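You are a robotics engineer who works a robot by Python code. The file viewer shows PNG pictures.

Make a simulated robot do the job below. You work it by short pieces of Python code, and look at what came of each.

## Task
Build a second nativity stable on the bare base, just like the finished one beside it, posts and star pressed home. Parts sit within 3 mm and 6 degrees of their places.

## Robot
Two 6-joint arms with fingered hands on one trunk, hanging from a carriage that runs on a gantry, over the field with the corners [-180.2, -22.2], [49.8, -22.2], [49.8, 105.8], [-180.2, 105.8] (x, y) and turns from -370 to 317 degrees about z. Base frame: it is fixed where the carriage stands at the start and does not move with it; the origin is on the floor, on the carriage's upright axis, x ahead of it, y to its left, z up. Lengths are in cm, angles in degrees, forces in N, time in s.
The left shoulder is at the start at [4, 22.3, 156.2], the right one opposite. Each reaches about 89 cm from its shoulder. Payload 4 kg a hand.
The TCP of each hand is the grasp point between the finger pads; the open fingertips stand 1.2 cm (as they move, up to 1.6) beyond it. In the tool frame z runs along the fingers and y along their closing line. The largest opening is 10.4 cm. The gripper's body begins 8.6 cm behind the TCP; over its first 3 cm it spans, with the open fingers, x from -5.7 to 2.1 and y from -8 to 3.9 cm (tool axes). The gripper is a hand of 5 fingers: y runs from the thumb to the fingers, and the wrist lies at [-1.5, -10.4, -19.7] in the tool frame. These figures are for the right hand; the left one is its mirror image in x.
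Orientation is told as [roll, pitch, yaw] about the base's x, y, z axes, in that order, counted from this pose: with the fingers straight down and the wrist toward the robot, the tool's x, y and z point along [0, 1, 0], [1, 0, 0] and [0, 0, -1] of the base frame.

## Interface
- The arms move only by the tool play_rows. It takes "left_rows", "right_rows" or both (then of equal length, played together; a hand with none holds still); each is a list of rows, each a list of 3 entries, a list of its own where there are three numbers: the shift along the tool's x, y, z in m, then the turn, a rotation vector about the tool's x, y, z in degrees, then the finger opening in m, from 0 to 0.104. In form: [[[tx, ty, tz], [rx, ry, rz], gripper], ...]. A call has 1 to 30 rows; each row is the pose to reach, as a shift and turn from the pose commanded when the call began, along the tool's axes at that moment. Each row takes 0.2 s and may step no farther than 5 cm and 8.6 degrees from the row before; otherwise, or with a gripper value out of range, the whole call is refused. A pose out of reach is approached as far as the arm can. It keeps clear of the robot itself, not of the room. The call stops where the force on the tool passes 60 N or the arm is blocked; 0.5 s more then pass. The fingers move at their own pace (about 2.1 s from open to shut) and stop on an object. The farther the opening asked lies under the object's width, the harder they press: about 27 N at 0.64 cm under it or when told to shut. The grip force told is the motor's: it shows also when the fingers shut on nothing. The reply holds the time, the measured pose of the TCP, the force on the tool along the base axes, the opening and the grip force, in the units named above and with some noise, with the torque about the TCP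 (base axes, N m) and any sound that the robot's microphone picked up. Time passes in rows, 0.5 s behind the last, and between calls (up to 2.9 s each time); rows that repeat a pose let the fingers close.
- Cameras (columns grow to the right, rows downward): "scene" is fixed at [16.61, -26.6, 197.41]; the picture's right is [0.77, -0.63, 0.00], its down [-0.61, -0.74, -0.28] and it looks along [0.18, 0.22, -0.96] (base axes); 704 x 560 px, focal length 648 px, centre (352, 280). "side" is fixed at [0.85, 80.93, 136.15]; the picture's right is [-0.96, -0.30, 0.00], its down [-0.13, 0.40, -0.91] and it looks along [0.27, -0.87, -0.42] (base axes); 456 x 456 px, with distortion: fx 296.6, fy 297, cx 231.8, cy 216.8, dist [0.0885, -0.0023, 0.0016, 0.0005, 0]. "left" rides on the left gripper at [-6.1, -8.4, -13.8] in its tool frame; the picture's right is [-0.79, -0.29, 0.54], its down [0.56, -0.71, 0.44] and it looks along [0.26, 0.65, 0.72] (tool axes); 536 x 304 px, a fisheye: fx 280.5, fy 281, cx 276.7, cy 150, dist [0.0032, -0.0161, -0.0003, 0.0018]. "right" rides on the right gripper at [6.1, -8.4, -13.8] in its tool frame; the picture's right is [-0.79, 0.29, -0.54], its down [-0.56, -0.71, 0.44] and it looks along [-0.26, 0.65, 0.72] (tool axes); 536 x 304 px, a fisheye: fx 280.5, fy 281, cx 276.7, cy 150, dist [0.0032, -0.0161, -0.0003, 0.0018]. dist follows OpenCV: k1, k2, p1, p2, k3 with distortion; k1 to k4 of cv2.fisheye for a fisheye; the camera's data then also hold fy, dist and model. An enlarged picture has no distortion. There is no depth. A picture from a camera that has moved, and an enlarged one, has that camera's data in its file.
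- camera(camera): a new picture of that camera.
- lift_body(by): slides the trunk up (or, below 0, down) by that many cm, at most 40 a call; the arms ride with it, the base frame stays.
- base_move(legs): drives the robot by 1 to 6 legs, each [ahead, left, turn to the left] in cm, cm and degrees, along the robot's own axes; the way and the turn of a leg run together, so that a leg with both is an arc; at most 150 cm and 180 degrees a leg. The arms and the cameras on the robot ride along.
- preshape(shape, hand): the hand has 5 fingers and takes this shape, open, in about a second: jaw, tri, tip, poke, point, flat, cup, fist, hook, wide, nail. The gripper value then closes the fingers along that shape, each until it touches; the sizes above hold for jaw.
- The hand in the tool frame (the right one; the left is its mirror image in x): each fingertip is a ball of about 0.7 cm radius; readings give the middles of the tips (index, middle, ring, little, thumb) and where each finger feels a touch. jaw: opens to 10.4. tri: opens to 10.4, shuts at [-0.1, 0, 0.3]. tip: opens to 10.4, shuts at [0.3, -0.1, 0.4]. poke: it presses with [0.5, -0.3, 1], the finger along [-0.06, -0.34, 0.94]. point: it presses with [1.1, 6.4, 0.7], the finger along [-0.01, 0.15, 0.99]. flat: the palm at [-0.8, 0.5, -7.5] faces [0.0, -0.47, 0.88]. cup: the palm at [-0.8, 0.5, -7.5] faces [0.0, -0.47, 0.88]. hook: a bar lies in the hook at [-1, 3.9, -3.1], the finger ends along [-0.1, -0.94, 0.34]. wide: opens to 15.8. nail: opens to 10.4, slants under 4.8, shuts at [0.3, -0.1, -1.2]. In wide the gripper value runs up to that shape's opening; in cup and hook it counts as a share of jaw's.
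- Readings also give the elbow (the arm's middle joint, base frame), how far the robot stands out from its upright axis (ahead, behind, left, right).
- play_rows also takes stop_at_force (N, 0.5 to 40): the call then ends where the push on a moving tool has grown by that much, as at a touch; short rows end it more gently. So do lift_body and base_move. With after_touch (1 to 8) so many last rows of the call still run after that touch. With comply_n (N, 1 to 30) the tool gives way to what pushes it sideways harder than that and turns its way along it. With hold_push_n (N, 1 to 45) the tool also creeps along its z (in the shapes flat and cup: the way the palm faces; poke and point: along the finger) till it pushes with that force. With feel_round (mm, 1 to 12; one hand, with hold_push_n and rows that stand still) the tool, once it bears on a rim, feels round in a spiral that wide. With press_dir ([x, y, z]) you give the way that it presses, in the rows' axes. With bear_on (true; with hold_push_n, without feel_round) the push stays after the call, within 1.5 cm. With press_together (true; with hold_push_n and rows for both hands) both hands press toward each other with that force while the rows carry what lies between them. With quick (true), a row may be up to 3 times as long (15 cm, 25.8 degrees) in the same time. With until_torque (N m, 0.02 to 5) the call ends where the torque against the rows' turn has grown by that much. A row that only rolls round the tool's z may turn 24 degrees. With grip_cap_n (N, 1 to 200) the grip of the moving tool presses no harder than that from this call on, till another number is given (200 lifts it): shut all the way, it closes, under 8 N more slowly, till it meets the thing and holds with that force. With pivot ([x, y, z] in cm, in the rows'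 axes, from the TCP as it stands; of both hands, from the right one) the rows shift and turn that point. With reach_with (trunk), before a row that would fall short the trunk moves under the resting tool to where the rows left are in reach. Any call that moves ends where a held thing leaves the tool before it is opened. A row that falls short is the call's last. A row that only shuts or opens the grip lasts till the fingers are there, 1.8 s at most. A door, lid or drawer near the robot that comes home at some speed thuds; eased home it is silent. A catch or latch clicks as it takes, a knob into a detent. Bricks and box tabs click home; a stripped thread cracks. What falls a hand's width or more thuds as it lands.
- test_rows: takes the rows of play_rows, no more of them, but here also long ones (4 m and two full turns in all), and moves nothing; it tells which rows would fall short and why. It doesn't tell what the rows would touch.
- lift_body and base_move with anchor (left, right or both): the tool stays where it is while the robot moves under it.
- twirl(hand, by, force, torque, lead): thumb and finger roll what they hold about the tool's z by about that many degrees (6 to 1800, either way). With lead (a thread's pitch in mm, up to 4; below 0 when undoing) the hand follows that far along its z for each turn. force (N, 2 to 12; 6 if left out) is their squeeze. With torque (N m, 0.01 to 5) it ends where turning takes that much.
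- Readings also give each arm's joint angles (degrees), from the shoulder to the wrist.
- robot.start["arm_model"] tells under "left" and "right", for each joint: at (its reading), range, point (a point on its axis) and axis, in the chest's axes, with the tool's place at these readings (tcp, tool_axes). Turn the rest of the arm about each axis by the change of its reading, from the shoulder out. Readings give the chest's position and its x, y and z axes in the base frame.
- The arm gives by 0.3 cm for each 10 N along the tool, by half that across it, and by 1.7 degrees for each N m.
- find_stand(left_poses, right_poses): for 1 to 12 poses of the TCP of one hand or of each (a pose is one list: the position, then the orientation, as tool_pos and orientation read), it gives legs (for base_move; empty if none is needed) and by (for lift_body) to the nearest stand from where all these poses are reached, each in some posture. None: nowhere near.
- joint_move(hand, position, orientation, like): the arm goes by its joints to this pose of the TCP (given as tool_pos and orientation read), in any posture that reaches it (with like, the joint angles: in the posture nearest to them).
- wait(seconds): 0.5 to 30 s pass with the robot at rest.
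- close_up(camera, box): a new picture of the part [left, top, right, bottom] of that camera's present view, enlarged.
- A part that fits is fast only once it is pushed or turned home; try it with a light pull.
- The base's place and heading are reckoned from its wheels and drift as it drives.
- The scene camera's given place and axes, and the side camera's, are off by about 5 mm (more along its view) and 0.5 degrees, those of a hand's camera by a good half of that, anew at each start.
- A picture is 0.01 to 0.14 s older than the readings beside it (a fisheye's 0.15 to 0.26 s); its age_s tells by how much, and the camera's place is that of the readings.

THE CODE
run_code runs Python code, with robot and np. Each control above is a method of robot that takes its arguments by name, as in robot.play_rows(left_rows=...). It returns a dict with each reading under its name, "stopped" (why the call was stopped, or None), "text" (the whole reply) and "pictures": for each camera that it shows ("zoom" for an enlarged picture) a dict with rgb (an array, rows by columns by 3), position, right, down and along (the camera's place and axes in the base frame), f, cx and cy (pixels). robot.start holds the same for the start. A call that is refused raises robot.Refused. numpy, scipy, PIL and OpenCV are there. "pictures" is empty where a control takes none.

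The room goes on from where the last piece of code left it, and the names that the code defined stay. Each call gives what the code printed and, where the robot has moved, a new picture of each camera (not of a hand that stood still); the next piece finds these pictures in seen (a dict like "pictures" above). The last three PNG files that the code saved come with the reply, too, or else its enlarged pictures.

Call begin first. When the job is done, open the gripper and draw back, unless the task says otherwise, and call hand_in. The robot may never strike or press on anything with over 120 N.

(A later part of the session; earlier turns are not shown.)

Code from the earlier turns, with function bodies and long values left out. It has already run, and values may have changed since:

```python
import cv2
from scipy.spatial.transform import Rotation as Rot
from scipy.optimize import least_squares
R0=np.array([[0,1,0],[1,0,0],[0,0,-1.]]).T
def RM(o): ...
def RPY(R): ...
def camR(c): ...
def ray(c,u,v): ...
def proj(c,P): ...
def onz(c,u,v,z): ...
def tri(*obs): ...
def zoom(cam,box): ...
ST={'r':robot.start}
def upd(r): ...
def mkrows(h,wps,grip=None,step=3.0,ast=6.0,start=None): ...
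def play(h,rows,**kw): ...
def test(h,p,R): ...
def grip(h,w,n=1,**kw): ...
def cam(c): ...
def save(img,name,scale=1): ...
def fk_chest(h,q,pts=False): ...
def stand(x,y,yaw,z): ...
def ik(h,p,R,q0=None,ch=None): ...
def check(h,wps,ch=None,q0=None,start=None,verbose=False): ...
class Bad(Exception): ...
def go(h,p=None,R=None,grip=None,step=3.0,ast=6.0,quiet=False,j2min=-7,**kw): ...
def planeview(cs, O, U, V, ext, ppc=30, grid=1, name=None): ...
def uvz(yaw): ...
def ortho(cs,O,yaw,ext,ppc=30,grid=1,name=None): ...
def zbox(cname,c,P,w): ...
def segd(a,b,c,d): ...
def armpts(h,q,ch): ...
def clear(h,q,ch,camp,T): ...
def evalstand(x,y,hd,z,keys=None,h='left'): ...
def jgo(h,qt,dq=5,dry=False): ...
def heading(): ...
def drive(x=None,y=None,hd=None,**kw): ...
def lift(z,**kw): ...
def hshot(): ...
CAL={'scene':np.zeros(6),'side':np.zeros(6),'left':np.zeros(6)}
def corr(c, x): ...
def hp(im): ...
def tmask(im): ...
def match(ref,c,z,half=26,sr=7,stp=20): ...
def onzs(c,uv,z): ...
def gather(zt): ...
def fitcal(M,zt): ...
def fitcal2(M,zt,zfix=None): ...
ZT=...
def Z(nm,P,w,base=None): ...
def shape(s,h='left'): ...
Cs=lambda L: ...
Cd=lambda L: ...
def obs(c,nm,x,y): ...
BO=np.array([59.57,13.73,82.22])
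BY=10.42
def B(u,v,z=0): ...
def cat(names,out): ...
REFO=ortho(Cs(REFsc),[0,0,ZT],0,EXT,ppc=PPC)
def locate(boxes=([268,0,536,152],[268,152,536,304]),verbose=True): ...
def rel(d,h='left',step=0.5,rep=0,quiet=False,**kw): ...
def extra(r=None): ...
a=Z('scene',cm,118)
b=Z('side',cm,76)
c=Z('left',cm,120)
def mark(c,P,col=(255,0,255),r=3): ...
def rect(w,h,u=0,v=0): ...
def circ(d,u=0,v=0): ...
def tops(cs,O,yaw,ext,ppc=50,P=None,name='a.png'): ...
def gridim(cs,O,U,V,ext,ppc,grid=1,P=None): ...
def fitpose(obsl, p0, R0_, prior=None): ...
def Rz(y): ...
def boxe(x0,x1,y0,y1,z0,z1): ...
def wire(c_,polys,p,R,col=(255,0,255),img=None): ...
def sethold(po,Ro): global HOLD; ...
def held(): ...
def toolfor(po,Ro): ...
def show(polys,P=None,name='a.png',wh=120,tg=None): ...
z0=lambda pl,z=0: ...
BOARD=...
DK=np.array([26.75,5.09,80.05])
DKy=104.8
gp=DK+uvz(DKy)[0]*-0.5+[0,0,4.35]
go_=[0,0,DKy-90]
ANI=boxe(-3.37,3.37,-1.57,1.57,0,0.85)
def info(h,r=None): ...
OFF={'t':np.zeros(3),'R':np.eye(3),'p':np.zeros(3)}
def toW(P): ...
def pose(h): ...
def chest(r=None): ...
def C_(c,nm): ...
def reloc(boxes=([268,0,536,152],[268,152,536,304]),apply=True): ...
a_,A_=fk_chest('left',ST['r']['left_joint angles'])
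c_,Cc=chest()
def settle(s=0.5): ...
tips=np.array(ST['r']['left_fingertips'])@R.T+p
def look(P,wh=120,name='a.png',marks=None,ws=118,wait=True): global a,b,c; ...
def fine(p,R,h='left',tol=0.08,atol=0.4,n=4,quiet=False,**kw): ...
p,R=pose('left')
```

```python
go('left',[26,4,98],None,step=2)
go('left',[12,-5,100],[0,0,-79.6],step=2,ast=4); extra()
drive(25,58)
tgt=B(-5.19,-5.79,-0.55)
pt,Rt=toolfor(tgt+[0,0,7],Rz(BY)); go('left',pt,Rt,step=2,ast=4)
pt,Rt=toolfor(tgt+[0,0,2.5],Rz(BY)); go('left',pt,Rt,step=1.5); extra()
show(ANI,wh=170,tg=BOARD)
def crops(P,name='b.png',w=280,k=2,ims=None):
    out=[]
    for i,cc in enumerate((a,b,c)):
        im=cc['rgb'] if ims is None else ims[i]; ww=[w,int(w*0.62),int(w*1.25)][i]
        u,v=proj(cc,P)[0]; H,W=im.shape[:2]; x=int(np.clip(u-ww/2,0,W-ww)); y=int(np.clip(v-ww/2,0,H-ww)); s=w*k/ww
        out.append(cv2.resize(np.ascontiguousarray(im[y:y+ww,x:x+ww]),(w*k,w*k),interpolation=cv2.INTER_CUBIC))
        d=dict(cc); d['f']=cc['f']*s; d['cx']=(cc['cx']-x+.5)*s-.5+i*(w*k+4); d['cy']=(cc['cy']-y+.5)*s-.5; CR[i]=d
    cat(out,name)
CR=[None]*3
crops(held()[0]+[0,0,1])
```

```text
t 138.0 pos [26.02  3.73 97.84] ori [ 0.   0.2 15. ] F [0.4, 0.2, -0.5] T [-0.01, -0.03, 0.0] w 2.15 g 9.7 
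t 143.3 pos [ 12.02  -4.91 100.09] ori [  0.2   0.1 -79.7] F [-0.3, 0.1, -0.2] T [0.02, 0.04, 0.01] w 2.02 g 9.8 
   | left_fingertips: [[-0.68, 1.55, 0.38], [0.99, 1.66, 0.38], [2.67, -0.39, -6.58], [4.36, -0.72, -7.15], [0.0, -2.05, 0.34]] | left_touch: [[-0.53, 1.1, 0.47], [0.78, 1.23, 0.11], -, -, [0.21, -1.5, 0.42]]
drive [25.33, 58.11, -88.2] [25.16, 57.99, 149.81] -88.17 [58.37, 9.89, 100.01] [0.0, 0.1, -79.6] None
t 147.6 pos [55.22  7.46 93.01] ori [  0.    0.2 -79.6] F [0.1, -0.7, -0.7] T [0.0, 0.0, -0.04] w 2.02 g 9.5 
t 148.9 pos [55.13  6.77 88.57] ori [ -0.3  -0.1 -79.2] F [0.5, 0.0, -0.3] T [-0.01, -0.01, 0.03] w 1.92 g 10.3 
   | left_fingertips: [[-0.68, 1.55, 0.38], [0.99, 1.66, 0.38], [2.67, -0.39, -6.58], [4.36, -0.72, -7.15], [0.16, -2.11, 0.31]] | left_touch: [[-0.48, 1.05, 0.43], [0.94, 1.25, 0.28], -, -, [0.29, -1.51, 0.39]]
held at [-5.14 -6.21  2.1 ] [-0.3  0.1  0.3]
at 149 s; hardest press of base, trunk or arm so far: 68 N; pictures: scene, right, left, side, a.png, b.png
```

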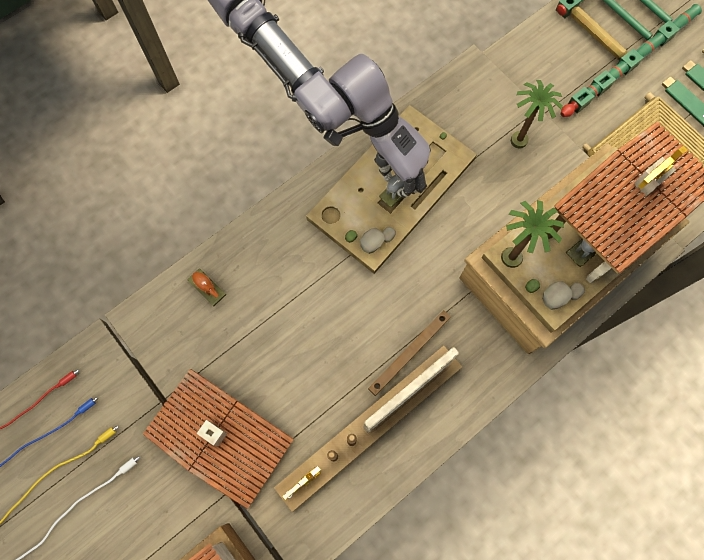

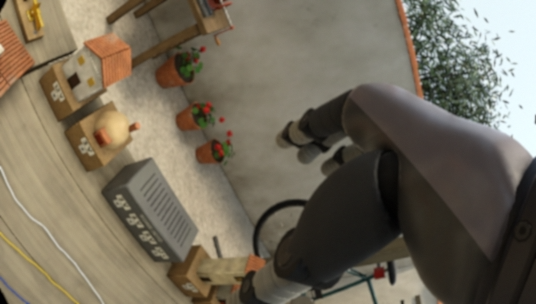

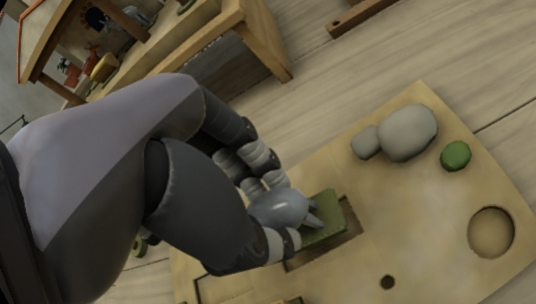

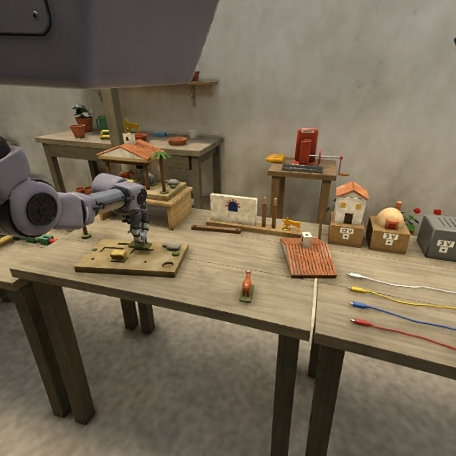

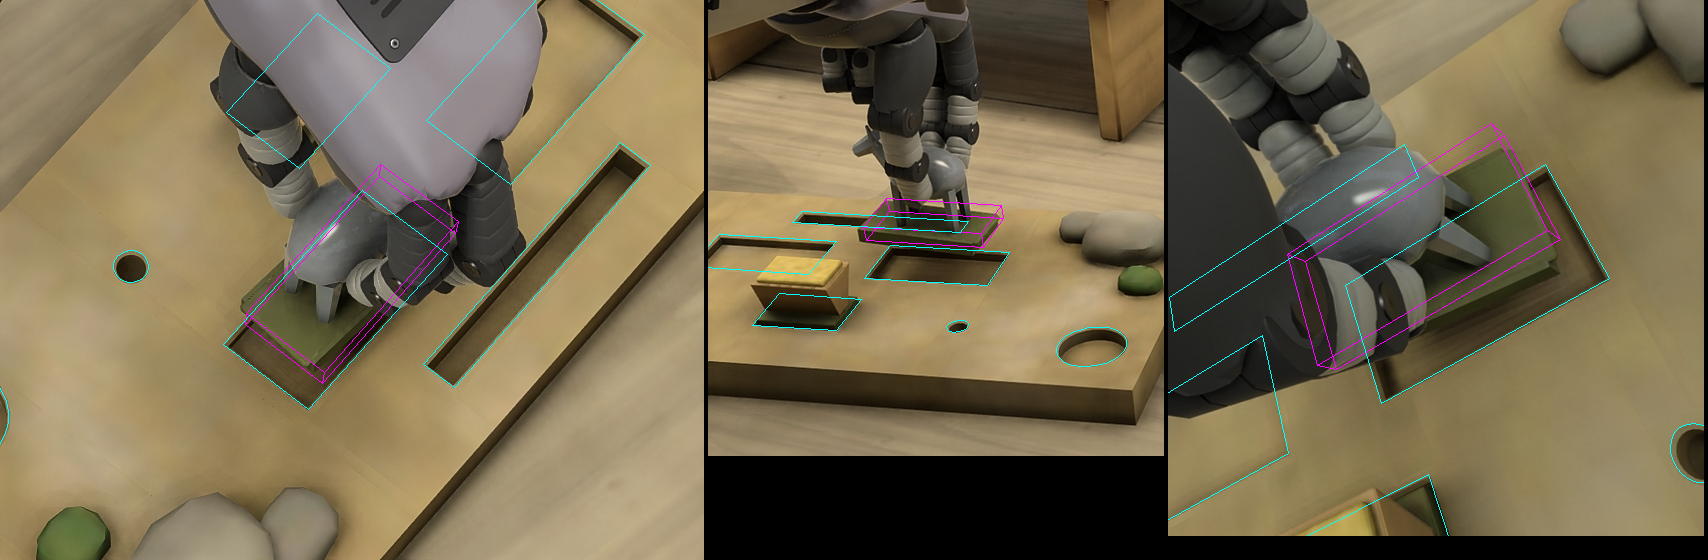

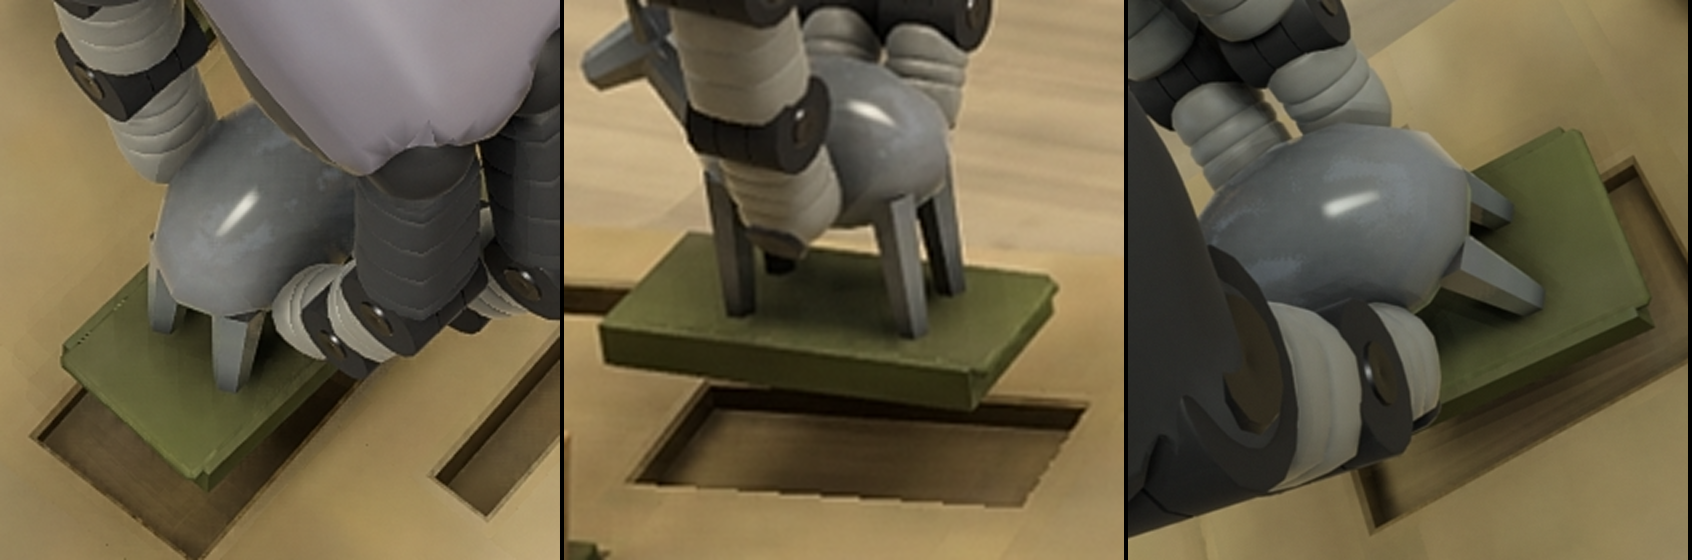

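```python
def fitc(picks):
    po,Ro=held(); po,Ro=fitpose([(CR[int(u//564)],m,u,v) for m,u,v in picks],po,Ro); sethold(po,Ro)
    print('in board',(Rz(BY).T@(po-BO)).round(2),Rot.from_matrix(Rz(BY).T@Ro).as_euler('xyz',degrees=True).round(1))
X,Y,H=3.37,1.57,0.85
fitc([((-X,-Y,H),210,470),((-X,-Y,0),208,491),((-X,Y,H),63,346),((X,Y,H),603,321),((X,Y,0),605,362),((-X,Y,0),972,409),((-X,Y,H),970,372),((X,-Y,H),688,232),((-X,-Y,H),1045,274),((-X,Y,H),1636,311),((-X,Y,0),1655,325),((-X,-Y,H),1562,128)])
def place(po,Ro,**kw):
    pt,Rt=toolfor(po,Ro); return go('left',pt,Rt,**kw)
def pfine(po,Ro,**kw):
    pt,Rt=toolfor(po,Ro); fine(pt,Rt,**kw)
def show2(polys,dz=1,wh=170,tg=BOARD,w=280):
    po,Ro=held(); look(po+[0,0,dz],wh,None)
    ims=[wire(k,polys,po,Ro) for k in(a,b,c)]
    crops(po+[0,0,dz],'a.png',w=w,ims=ims); crops(po+[0,0,dz],w=w)
    print('held at',(Rz(BY).T@(po-BO)).round(2),Rot.from_matrix(Rz(BY).T@Ro).as_euler('xyz',degrees=True).round(1))
place(tgt+[0,0,1.6],Rz(BY),step=1,ast=2); pfine(tgt+[0,0,0.9],Rz(BY))
show2(ANI)
```

```text
fit res [0.05 0.04 0.04 0.06 0.03 0.06 0.05 0.03 0.06 0.01 0.01 0.08]
obj [55.87  7.01 84.15] [-0.4 -1.8  6.2]
hold [ 0.85 -0.03  4.3 ]
in board [-4.86 -5.94  1.93] [-0.4 -1.8 -4.2]
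t 151.2 pos [54.69  6.9  87.45] ori [ -1.9   0.8 -75.2] F [0.1, 0.1, -0.9] T [-0.03, 0.0, 0.0] w 1.99 g 9.9 
t 153.2 pos [54.7   6.8  86.81] ori [ -1.9   0.8 -75.2] F [-0.4, 0.3, -0.7] T [-0.01, 0.03, -0.01] w 1.99 g 9.9 
held at [-5.34 -5.79  0.26] [ 0.2 -0.1 -0.1]
at 154 s; hardest press of base, trunk or arm so far: 68 N; pictures: scene, left, side, a.png, b.png
```

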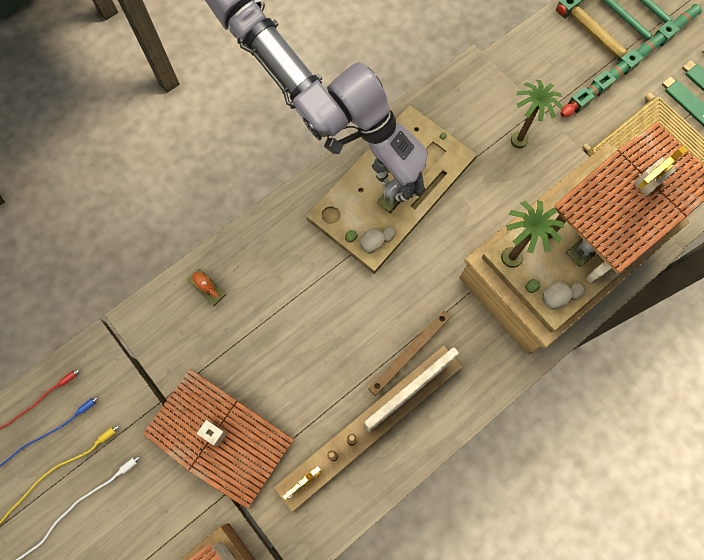

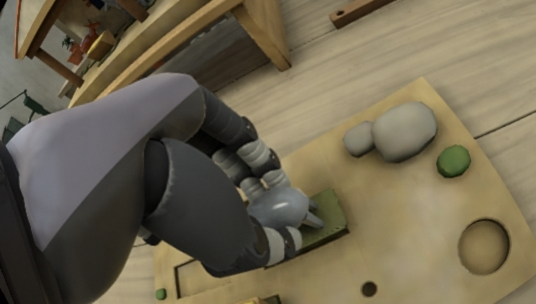

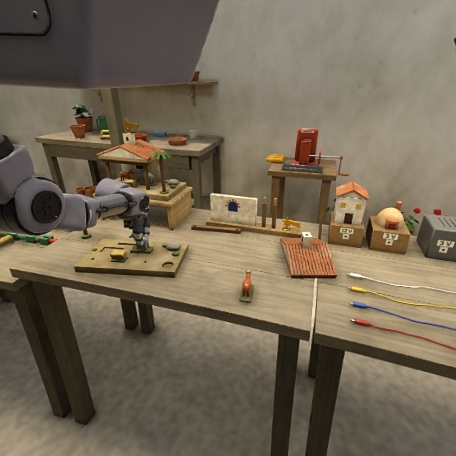

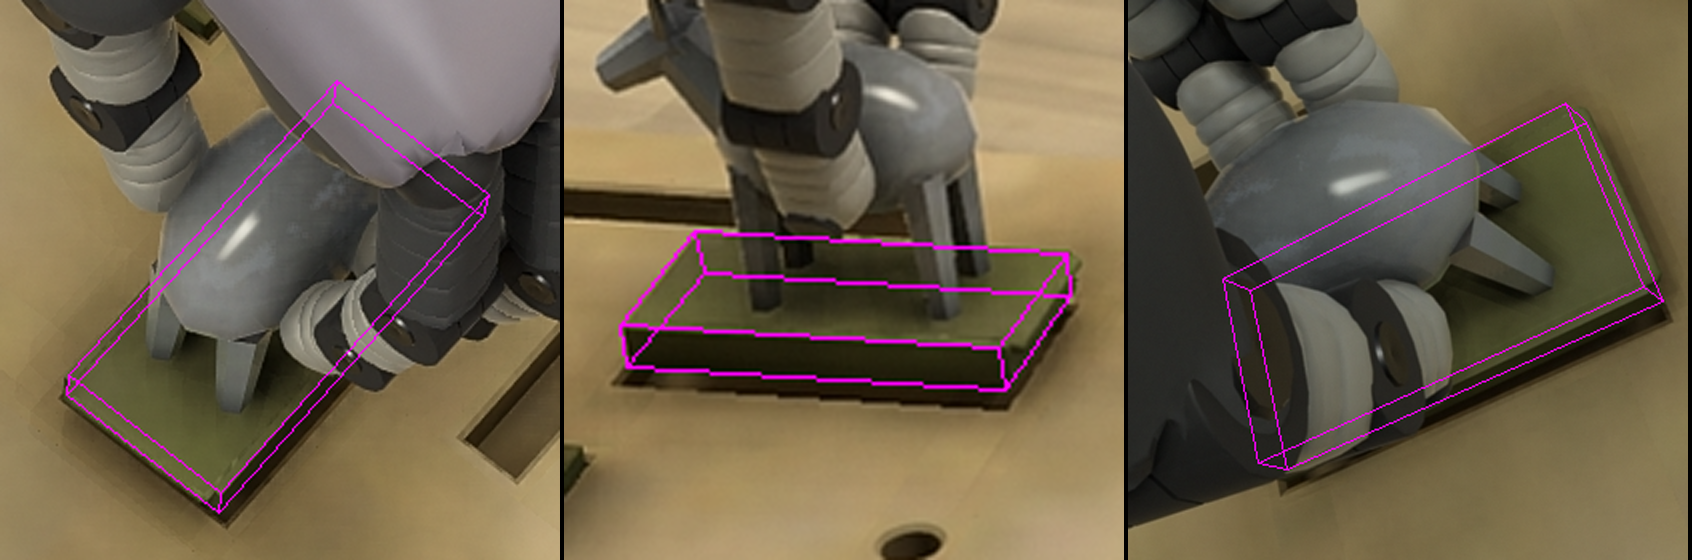

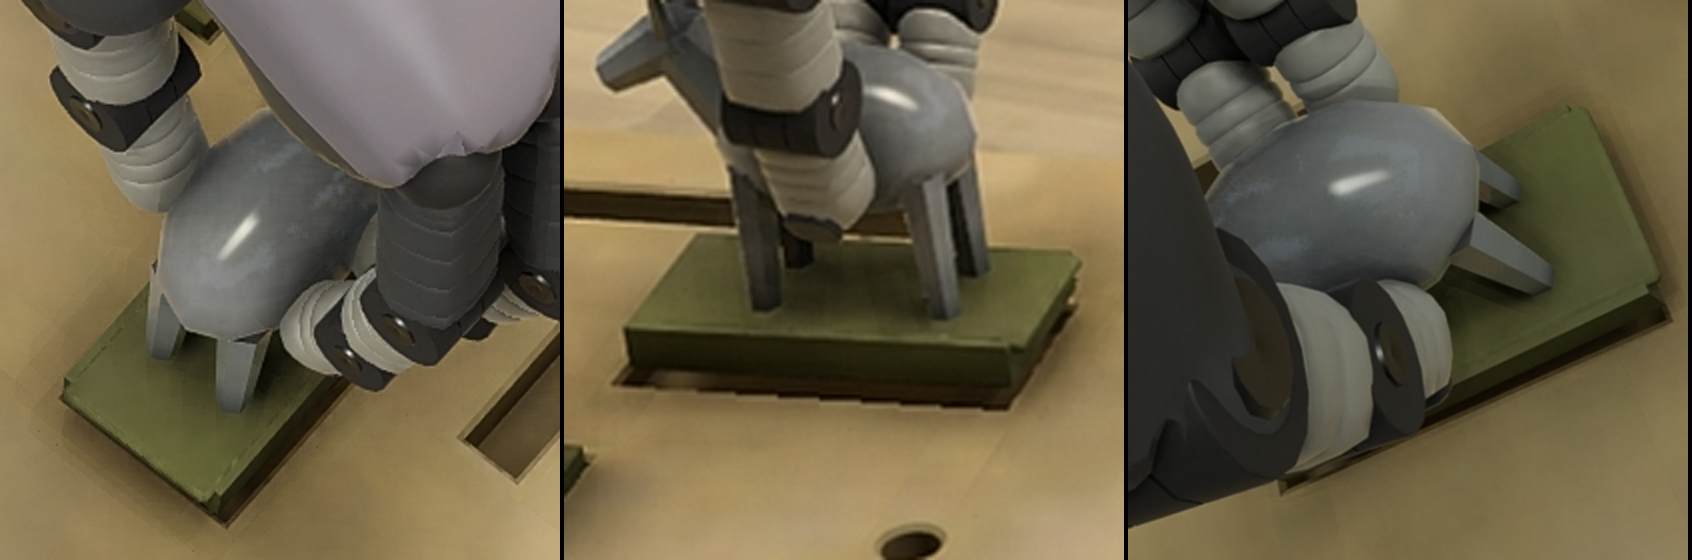

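```python
def inb():
    po,Ro=held(); return Rz(BY).T@(po-BO)
def align(tg,z,tol=0.06,n=6,**kw):
    for i in range(n):
        e=tg-held()[0]; e[2]=BO[2]+z-held()[0][2]
        if np.hypot(e[0],e[1])<tol and abs(e[2])<0.15: break
        r=rel(e,step=5,quiet=True,**kw)
        if r['stopped']: print(r['stopped']); break
    print('aligned',i,inb().round(2))
def down(tg,z,f=4):
    e=tg-held()[0]; e[2]=BO[2]+z-held()[0][2]
    r=rel(e,step=5,stop_at_force=f); print('  at',inb().round(2)); return r
align(tgt,0.3)
down(tgt,-0.25); extra()
look(held()[0]+[0,0,1],170,None); crops(held()[0]+[0,0,1])
```

```text
aligned 4 [-5.19 -5.75  0.27]
t 156.7 pos [54.78  6.75 86.44] ori [ -1.9   0.8 -75.2] F [-0.1, 0.6, -0.9] T [-0.03, 0.0, 0.0] w 2.0 g 9.9 
  at [-5.27 -5.85 -0.11]
   | left_fingertips: [[-0.68, 1.55, 0.38], [0.99, 1.66, 0.38], [2.67, -0.39, -6.58], [4.36, -0.72, -7.15], [-0.02, -2.09, 0.26]] | left_touch: [[-0.56, 1.12, 0.49], [0.91, 1.18, 0.14], -, -, [0.18, -1.56, 0.37]]
at 157 s; hardest press of base, trunk or arm so far: 68 N; pictures: scene, left, side, b.png
```

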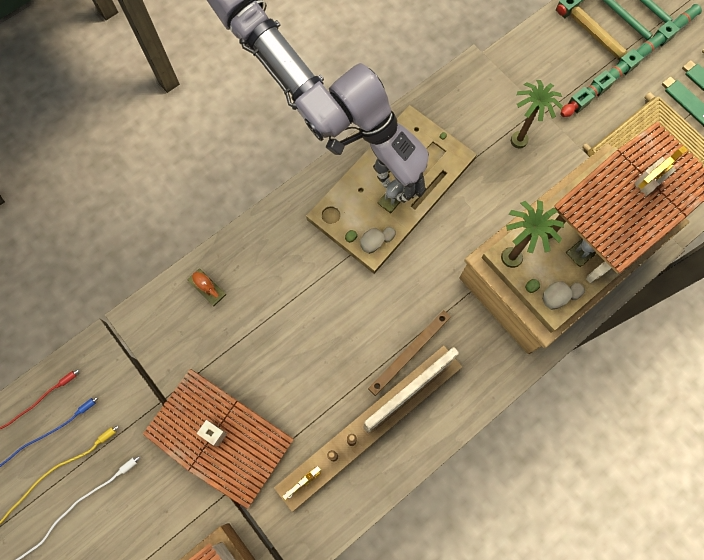

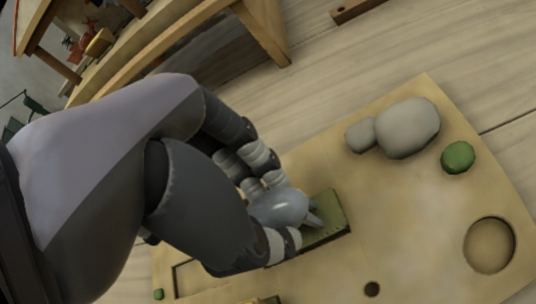

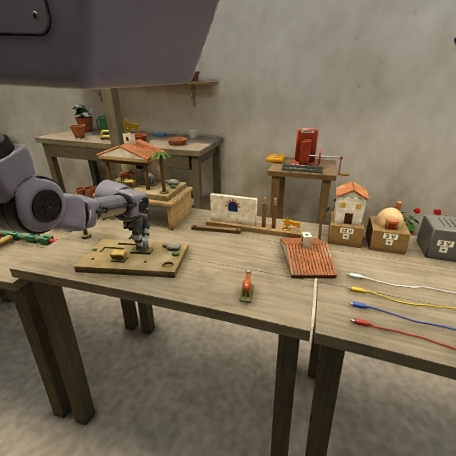

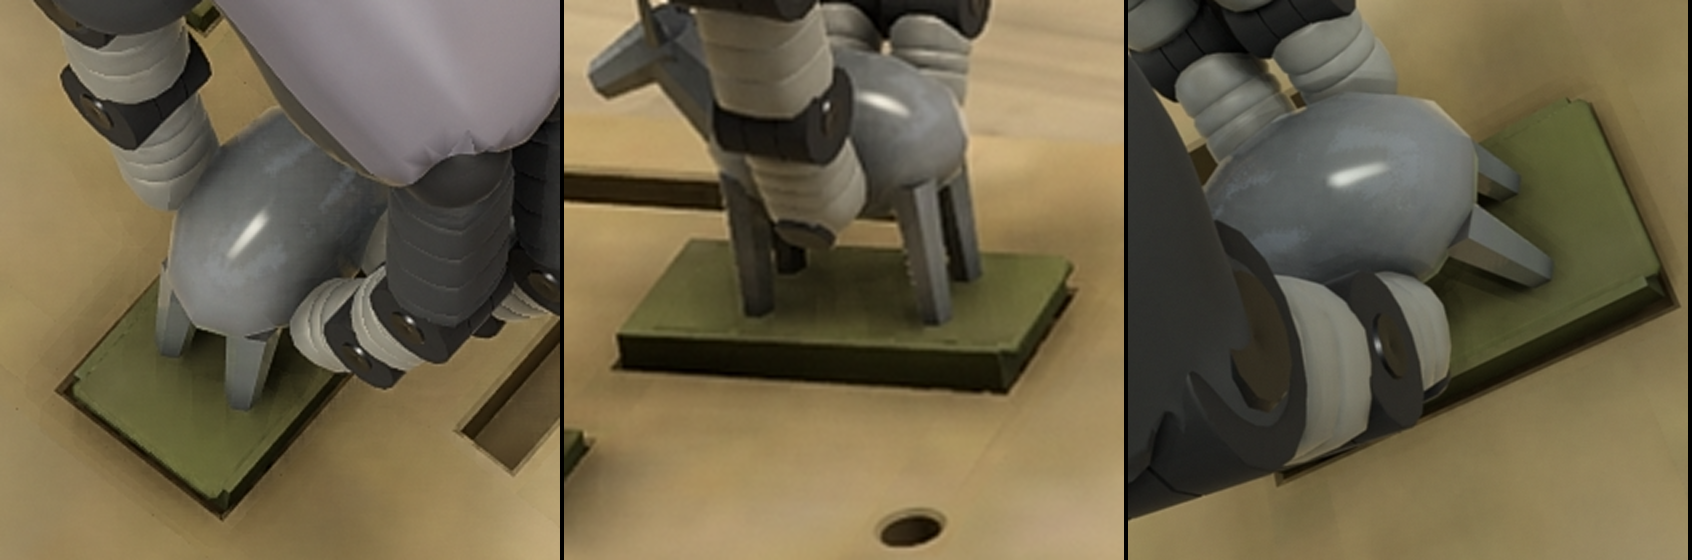

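```python
down(tgt,-0.6,f=3); settle(); extra()
if inb()[2]>-0.5 and not ST['r']['stopped']: down(tgt,-0.62,f=3)
grip('left',5,n=2); extra()
rel([0,0,6],step=1.5); extra()
go('left',[56,10,100],[0,0,-80])
look(tgt+[0,0,2],170,None); crops(tgt+[0,0,1.5],ims=[wire(k,ANI,tgt,Rz(BY)) for k in(a,b,c)],name='a.png'); crops(tgt+[0,0,1.5])
```

```text
t 158.3 pos [54.96  6.82 85.88] ori [ -1.9   0.9 -75.2] F [0.1, -0.3, -0.9] T [0.0, 0.04, -0.04] w 2.02 g 9.8 STOP: stopped in row 1 (left hand): the force on the tool changed by as much as was asked; the c
  at [-5.08 -5.81 -0.67]
   | left_mean force: [-0.33, 0.5, 0.7] | left_fingertips: [[-0.67, 1.55, 0.36], [0.99, 1.66, 0.38], [2.67, -0.39, -6.58], [4.36, -0.72, -7.15], [-0.02, -2.09, 0.26]] | left_touch: [[-0.48, 1.13, 0.51], [0.89, 1.2, 0.2], -, -, [0.13, -1.69, 0.39]]
t 160.6 pos [55.    6.72 86.12] ori [ -1.8   0.7 -75.3] F [-0.4, 0.7, 4.1] T [0.0, -0.15, 0.01] w 4.95 g 0.0 
   | left_mean force: [0.11, 0.14, 1.4] | left_fingertips: [[-0.88, 3.14, 0.45], [0.99, 3.26, 0.42], [2.59, -0.63, -5.34], [4.16, -1.04, -6.27], [-0.03, -3.34, 0.24]] | left_touch: [-, -, [2.69, 1.28, -2.92], -, -]
t 162.0 pos [54.98  6.75 91.94] ori [ -1.9   0.8 -75.2] F [0.0, 0.2, 0.8] T [0.0, -0.02, 0.04] w 4.95 g 0.0 
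   | left_fingertips: [[-0.88, 3.14, 0.45], [0.99, 3.26, 0.42], [2.68, -0.68, -5.48], [4.16, -1.04, -6.27], [-0.03, -3.34, 0.24]]
t 163.0 pos [ 56.02  10.16 100.03] ori [ -0.2  -0.3 -79.9] F [-0.5, -0.6, -0.7] T [0.0, 0.03, -0.02] w 4.95 g 0.1
at 163 s; hardest press of base, trunk or arm so far: 68 N; pictures: scene, left, side, a.png, b.png
```

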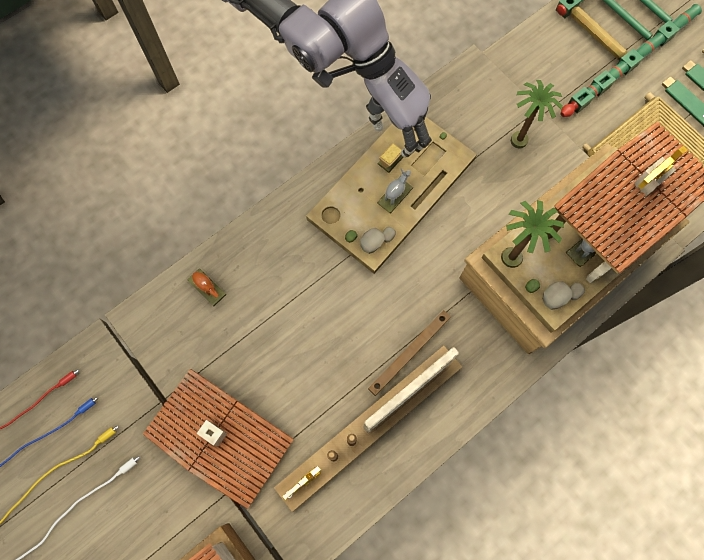

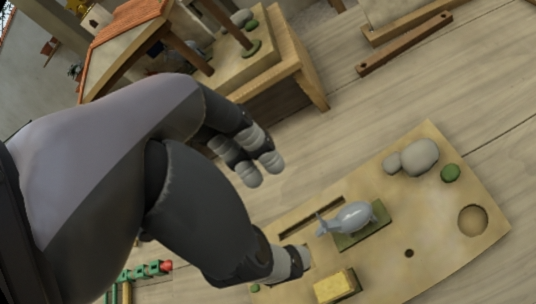

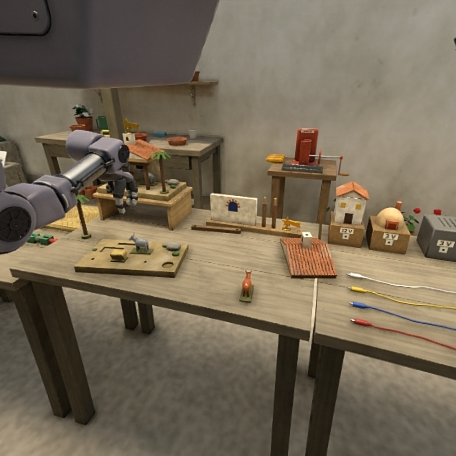

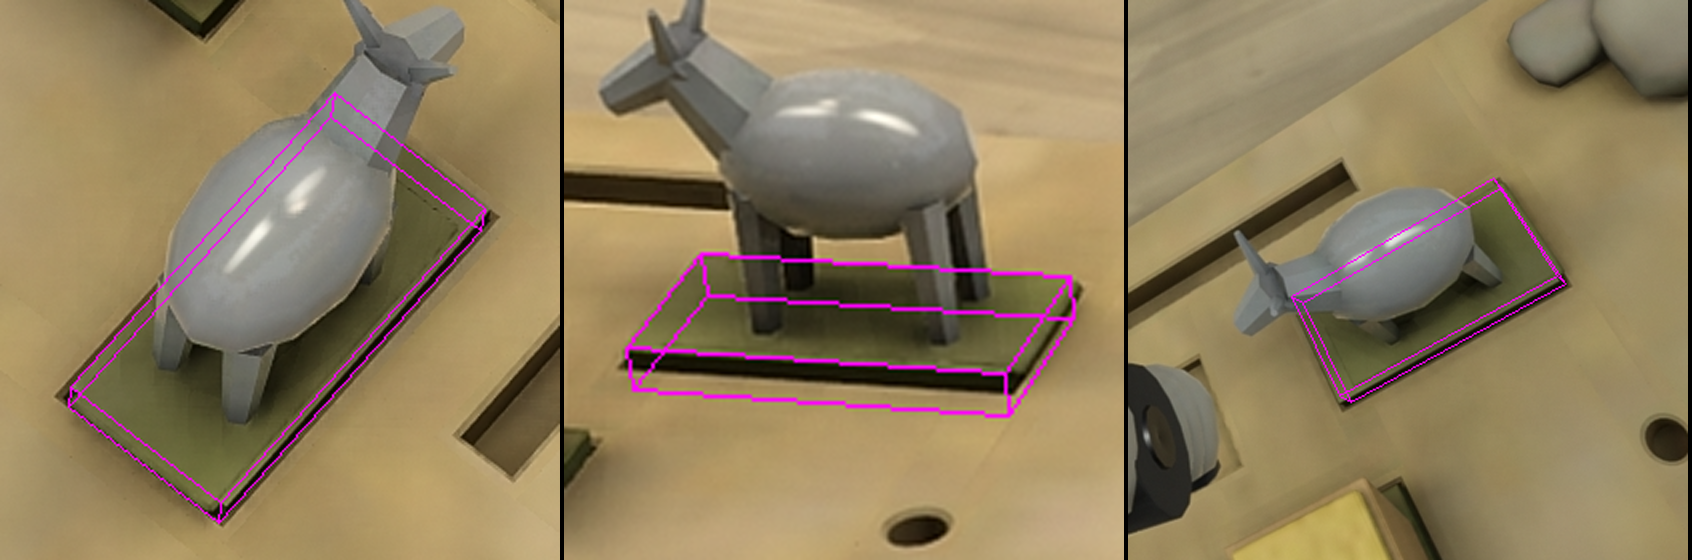

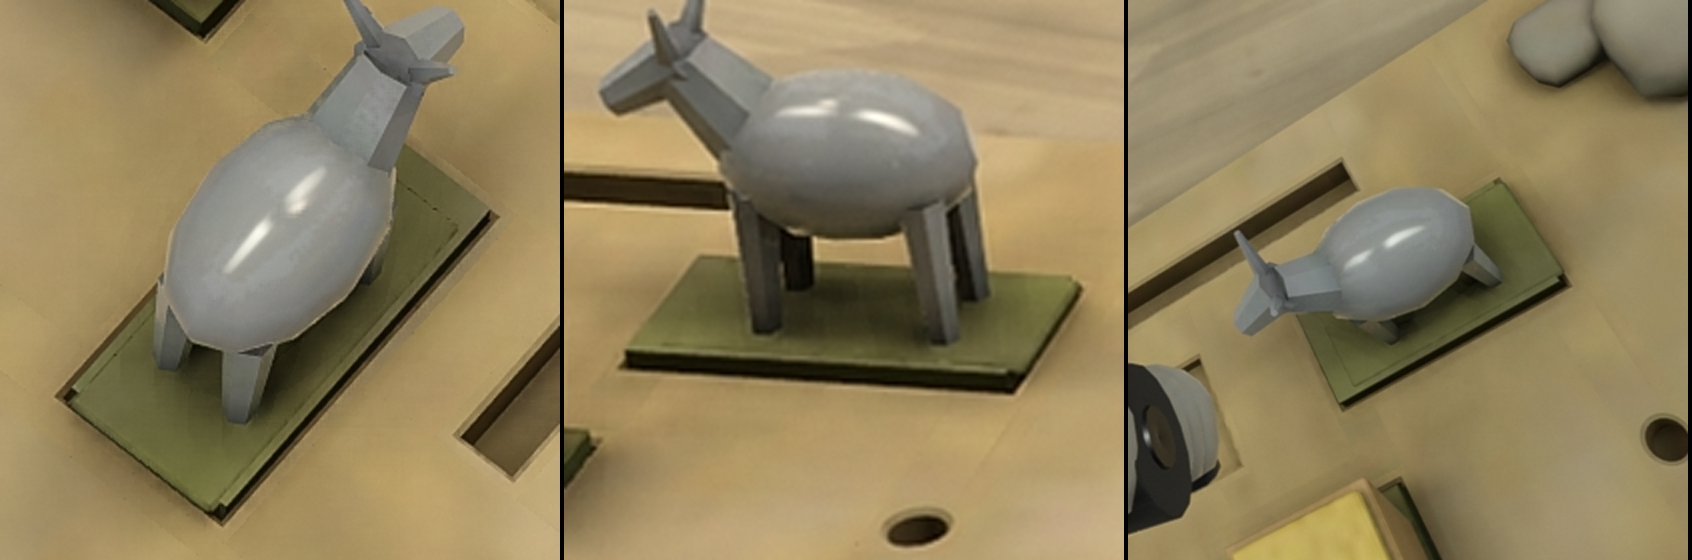

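```python
drive(-29,54)
OX=np.array([16.70,15.50,80.05]); OXy=-83.5
gp=OX+uvz(OXy)[0]*-0.5+[0,0,3.9]; go_=[0,0,OXy+90]
go('left',gp+[0,0,13],go_,step=3,ast=5)
go('left',gp+[0,0,5.5],go_,step=2); settle(); reloc(apply=False)
look(OX+[0,0,2],name=None,wh=140)
cat([wire(k,ANI,OX,Rz(OXy)) for k in(a,b,c)],'a.png')
```

```text
drive [-8.68, 55.83, -88.1] [-8.74, 55.55, 149.86] -88.17 [22.16, 7.53, 100.06] [-0.3, -0.2, -79.9] stopped in leg 1: the robot was blocked (the scanner: something stands in the base's way); the commanded pose is now the measured one
Traceback (most recent call last):
  File "code49", line 2, in <module>
    drive(-29,54)
    ~~~~~^^^^^^^^
  File "code15", line 10, in drive
    if r['stopped']: raise Bad(r['text'])
                     ^^^^^^^^^^^^^^^^^^^^
Bad: time: 170.4
left_tool_pos: [22.16, 7.53, 100.06]
left_orientation: [-0.3, -0.2, -79.9]
left_wrist_force: [0.8, 1.3, -0.5]
left_torque: [0.03, -0.01, 0.0]
left_width: 4.95
left_grip_force: 0.0
left_shape: tri
left_fingertips: [[-0.88, 3.14, 0.45], [0.99, 3.26, 0.42], [2.68, -0.68, -5.48], [4.16, -1.04, -6.27], [-0.03, -3.34, 0.24]]
left_joint angles: [1.0, 1.5, 0.0, 101.3, -3.9, -65.5, 9.3]
left_elbow: [15.02, 48.8, 115.75]
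right_tool_pos: [-61.32, 1.29, 132.44]
right_orientation: [-32.3, -12.9, -77.5]
right_wrist_force: [-0.3, -0.8, -0.5]
right_torque: [0.02, 0.01, 0.01]
right_width: 10.36
right_grip_force: 0.0
right_shape: jaw
right_fingertips: [[1.12, 5.73, 0.24], [-0.89, 5.88, 0.38], [-3.06, 5.91, 0.03], [-5.46, 5.54, -1.8], [0.06, -5.97, 0.2]]
right_joint angles: [-7.4, 80.9, 0.0, 118.3, 27.1, -53.2, 28.7]
right_elbow: [-64.49, 47.61, 144.29]
trunk travel left (down, up): [-67.2, 12.8]
robot x, y, heading: [-8.68, 55.83, -88.1]
stands out: [59.5, 9.4, 35.8, 63.5]
chest position: [-8.74, 55.55, 149.86]
chest axes: [[0.032, -0.9995, 0.0], [0.9995, 0.032, 0.0], [0.0, 0.0, 1.0]]
hardest press of base, trunk or arm so far: 68 N
stops so far: 3
stopped in leg 1: the robot was blocked (the scanner: something stands in the base's way); the commanded pose is now the measured one
at 170 s; hardest press of base, trunk or arm so far: 68 N; pictures: scene, right, left, side
```

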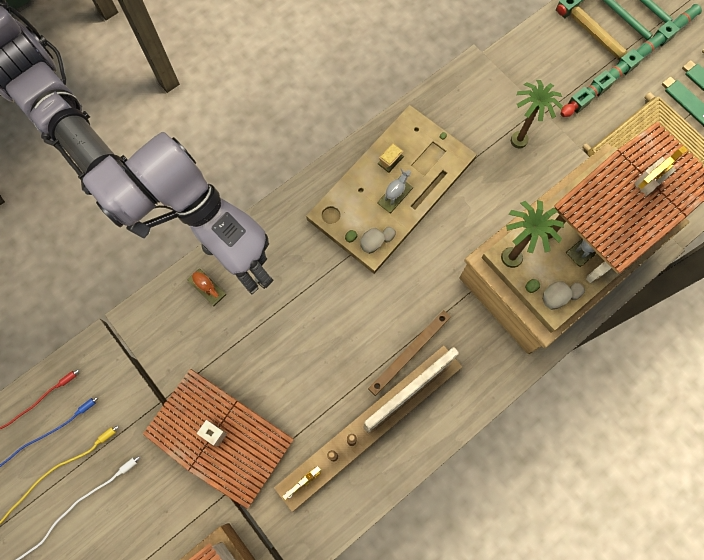

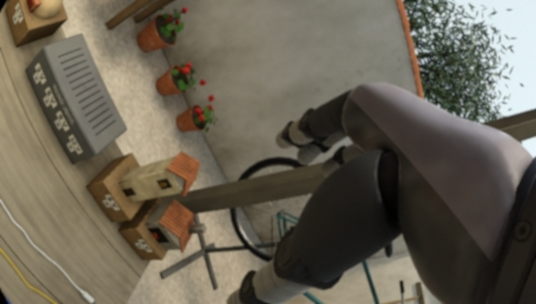

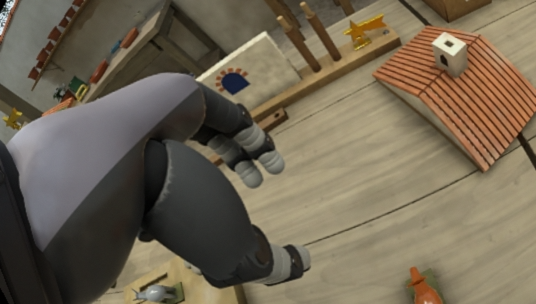

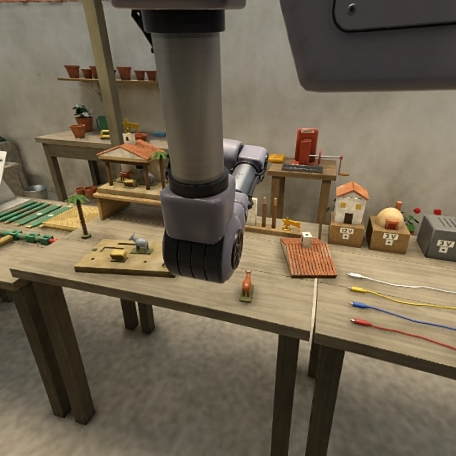

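```python
drive(12,56)
p=pose('left')[0]
for tp,to in [([35,15,115],[0,0,-130]),]:
    go('left',tp,to)
Rl=Rz(-165)@Rot.from_euler('y',-45,degrees=True).as_matrix()@R0
Q,e=check('left',[([25,20,122],Rl)],verbose=True)
print(test('left',[25,20,122],Rl))
```

```text
drive [11.64, 55.53, -88.3] [11.63, 56.0, 149.69] -88.29 [42.3, 7.98, 100.06] [-0.3, -0.2, -80.0] None
t 174.5 pos [ 35.09  15.01 115.02] ori [   0.1    0.1 -130.1] F [-0.1, -0.4, -0.4] T [0.04, 0.01, 0.0] w 4.95 g 0.0 
[[   4.    8.    0.  133.   32. -104.  -24.]
 [  -1.   18.    0.  137.   48.  -92.  -20.]
 [  -5.   27.    0.  138.   62.  -78.  -22.]
 [  -8.   34.    0.  138.   75.  -66.  -29.]
 [  -9.   38.    0.  136.   90.  -59.  -40.]
 [  -9.   38.    0.  133.  104.  -58.  -54.]] [0. 0. 0. 0. 0. 0.]
every row is in reach
left fingertips at the last pose, as now bent (base frame): [[22.4, 20.0, 123.9], [22.9, 18.3, 123.9], [30.0, 18.5, 125.3], [31.1, 17.2, 125.6], [27.1, 20.5, 119.4]]
at 174 s; hardest press of base, trunk or arm so far: 68 N; pictures: scene, right, left, side
```

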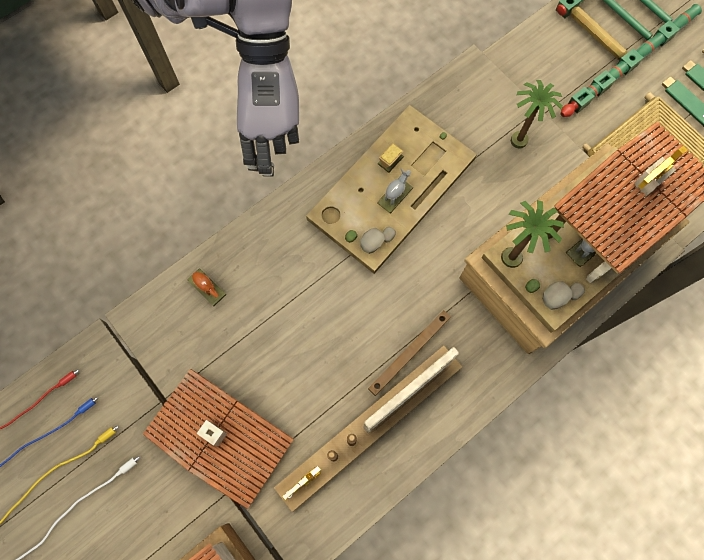

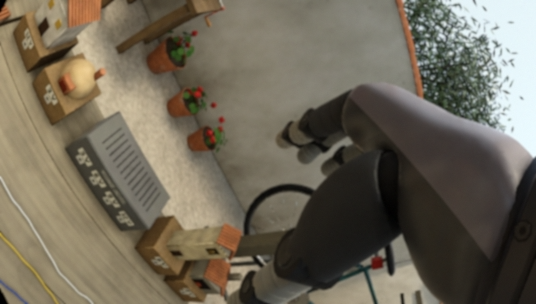

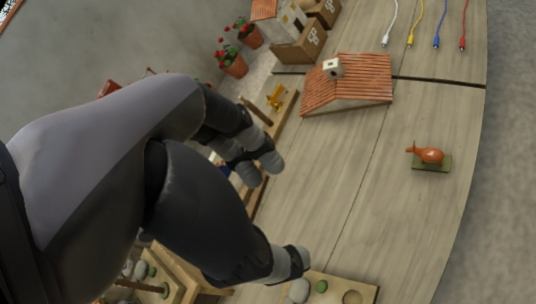

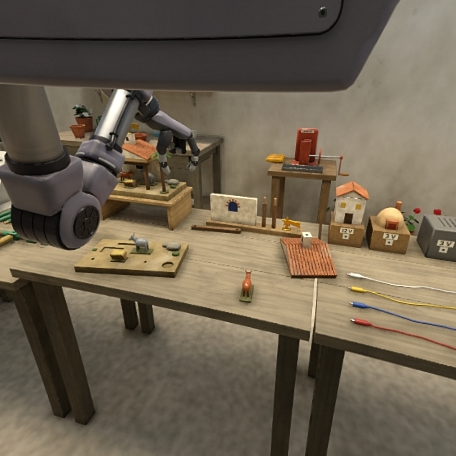

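```python
go('left',[25,14,122],Rl); settle()
cc=C_(cam('left'),'left')
# upright panorama from the fisheye
az=np.radians(np.linspace(-130,-250,900)); el=np.radians(np.linspace(35,-55,675)); AZ,EL=np.meshgrid(az-0,el)
def pano(cc,a0,a1,e0=35,e1=-55,ppd=7):
    AZ,EL=np.meshgrid(np.radians(np.linspace(a0,a1,int(abs(a1-a0)*ppd))),np.radians(np.linspace(e0,e1,int(abs(e1-e0)*ppd))))
    D=np.stack([np.cos(EL)*np.cos(AZ),np.cos(EL)*np.sin(AZ),np.sin(EL)],-1).reshape(-1,3)
    uv=proj(cc,cc['position']+100*D).reshape(AZ.shape+(2,)).astype(np.float32)
    return cv2.remap(np.ascontiguousarray(cc['rgb']),uv[...,0],uv[...,1],cv2.INTER_LINEAR)
print(cc['position'],cc['along'])
save(pano(cc,-110,-230),'a.png')
```

```text
t 176.9 pos [ 25.16  13.82 122.02] ori [   0.   -45.5 -165. ] F [0.8, -0.1, -0.4] T [-0.05, 0.02, 0.03] w 4.95 g 0.0 
[ 38.35  23.68 125.26] [-0.87 -0.5  -0.04]
at 177 s; hardest press of base, trunk or arm so far: 68 N; pictures: scene, left, side, a.png
```

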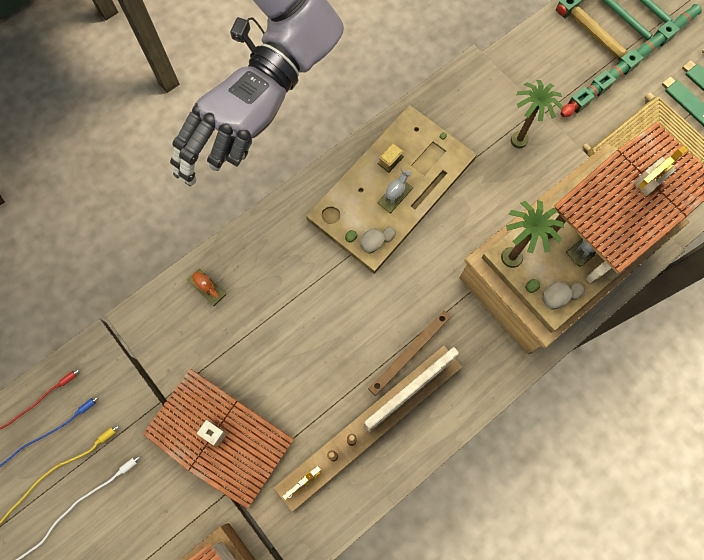

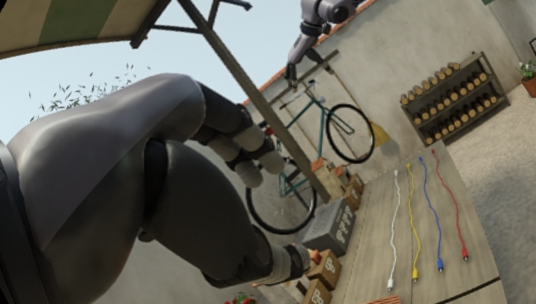

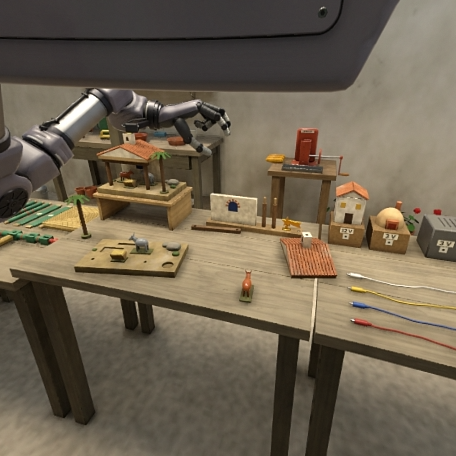

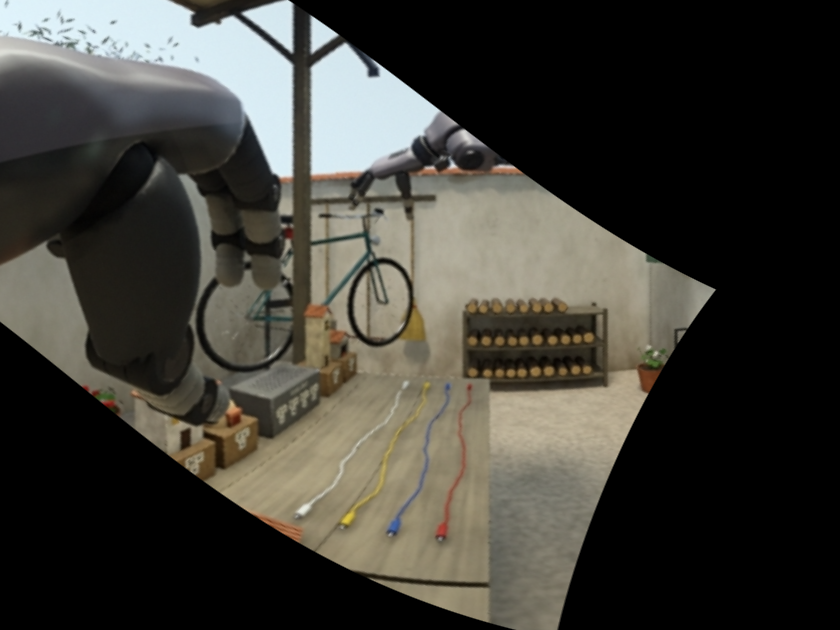

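```python
go('left',[38,10,112],[0,0,-120]); go('left',[43,7,100],[0,0,-80])
OX=np.array([16.70,15.50,80.05]); OXy=-83.5
gp=OX+uvz(OXy)[0]*-0.5+[0,0,3.9]; go_=[0,0,OXy+90]
for s in [(-21,44,-88.3,150),(-24,45,-88.3,150),(-26,47,-88.3,150)]:
    ch=stand(*s); st=(np.array([s[0]+31,s[1]-49,100.]),RM([0,0,-80]))
    Q,e=check('left',[(gp+[0,0,13],go_),(gp,None)],ch=ch,start=st); print(s,Q[[0,3,5,-4,-1]].round(0),e)
```

```text
t 180.0 pos [ 37.89  10.02 112.08] ori [   0.2    0.4 -119.9] F [-0.1, -0.8, -0.1] T [0.01, 0.0, 0.01] w 4.95 g 0.2 
t 182.0 pos [43.27  7.05 99.93] ori [  0.1  -0.1 -80.2] F [-0.2, 0.1, 0.0] T [-0.03, -0.01, 0.0] w 4.95 g 0.0 
(-21, 44, -88.3, 150) [[  2.   3.   0.  99.  -3. -65.   9.]
 [ -7.  -3.   0. 104. -27. -68.  43.]
 [-12.  -4.   0. 105. -37. -76.  65.]
 [-16.  -2.   0. 105. -39. -92.  94.]
 [-12.  -1.   0.  77. -40. -74. 109.]] 2.687206695327301e-10
(-24, 45, -88.3, 150) [[  2.   3.   0.  99.  -3. -65.   9.]
 [ -7.  -1.   0. 103. -25. -69.  44.]
 [-11.  -0.   0. 104. -34. -77.  65.]
 [-14.   4.   0. 104. -33. -93.  95.]
 [-10.   3.   0.  75. -36. -73. 108.]] 4.197808572012479e-10
(-26, 47, -88.3, 150) [[  2.   3.   0.  99.  -3. -65.   9.]
 [ -6.   1.   0. 102. -24. -69.  44.]
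 [ -9.   2.   0. 102. -31. -77.  66.]
 [-11.   7.   0. 101. -30. -94.  95.]
 [ -6.   5.   0.  72. -34. -73. 108.]] 3.802668468646203e-10
at 182 s; hardest press of base, trunk or arm so far: 68 N; pictures: scene, left, side
```

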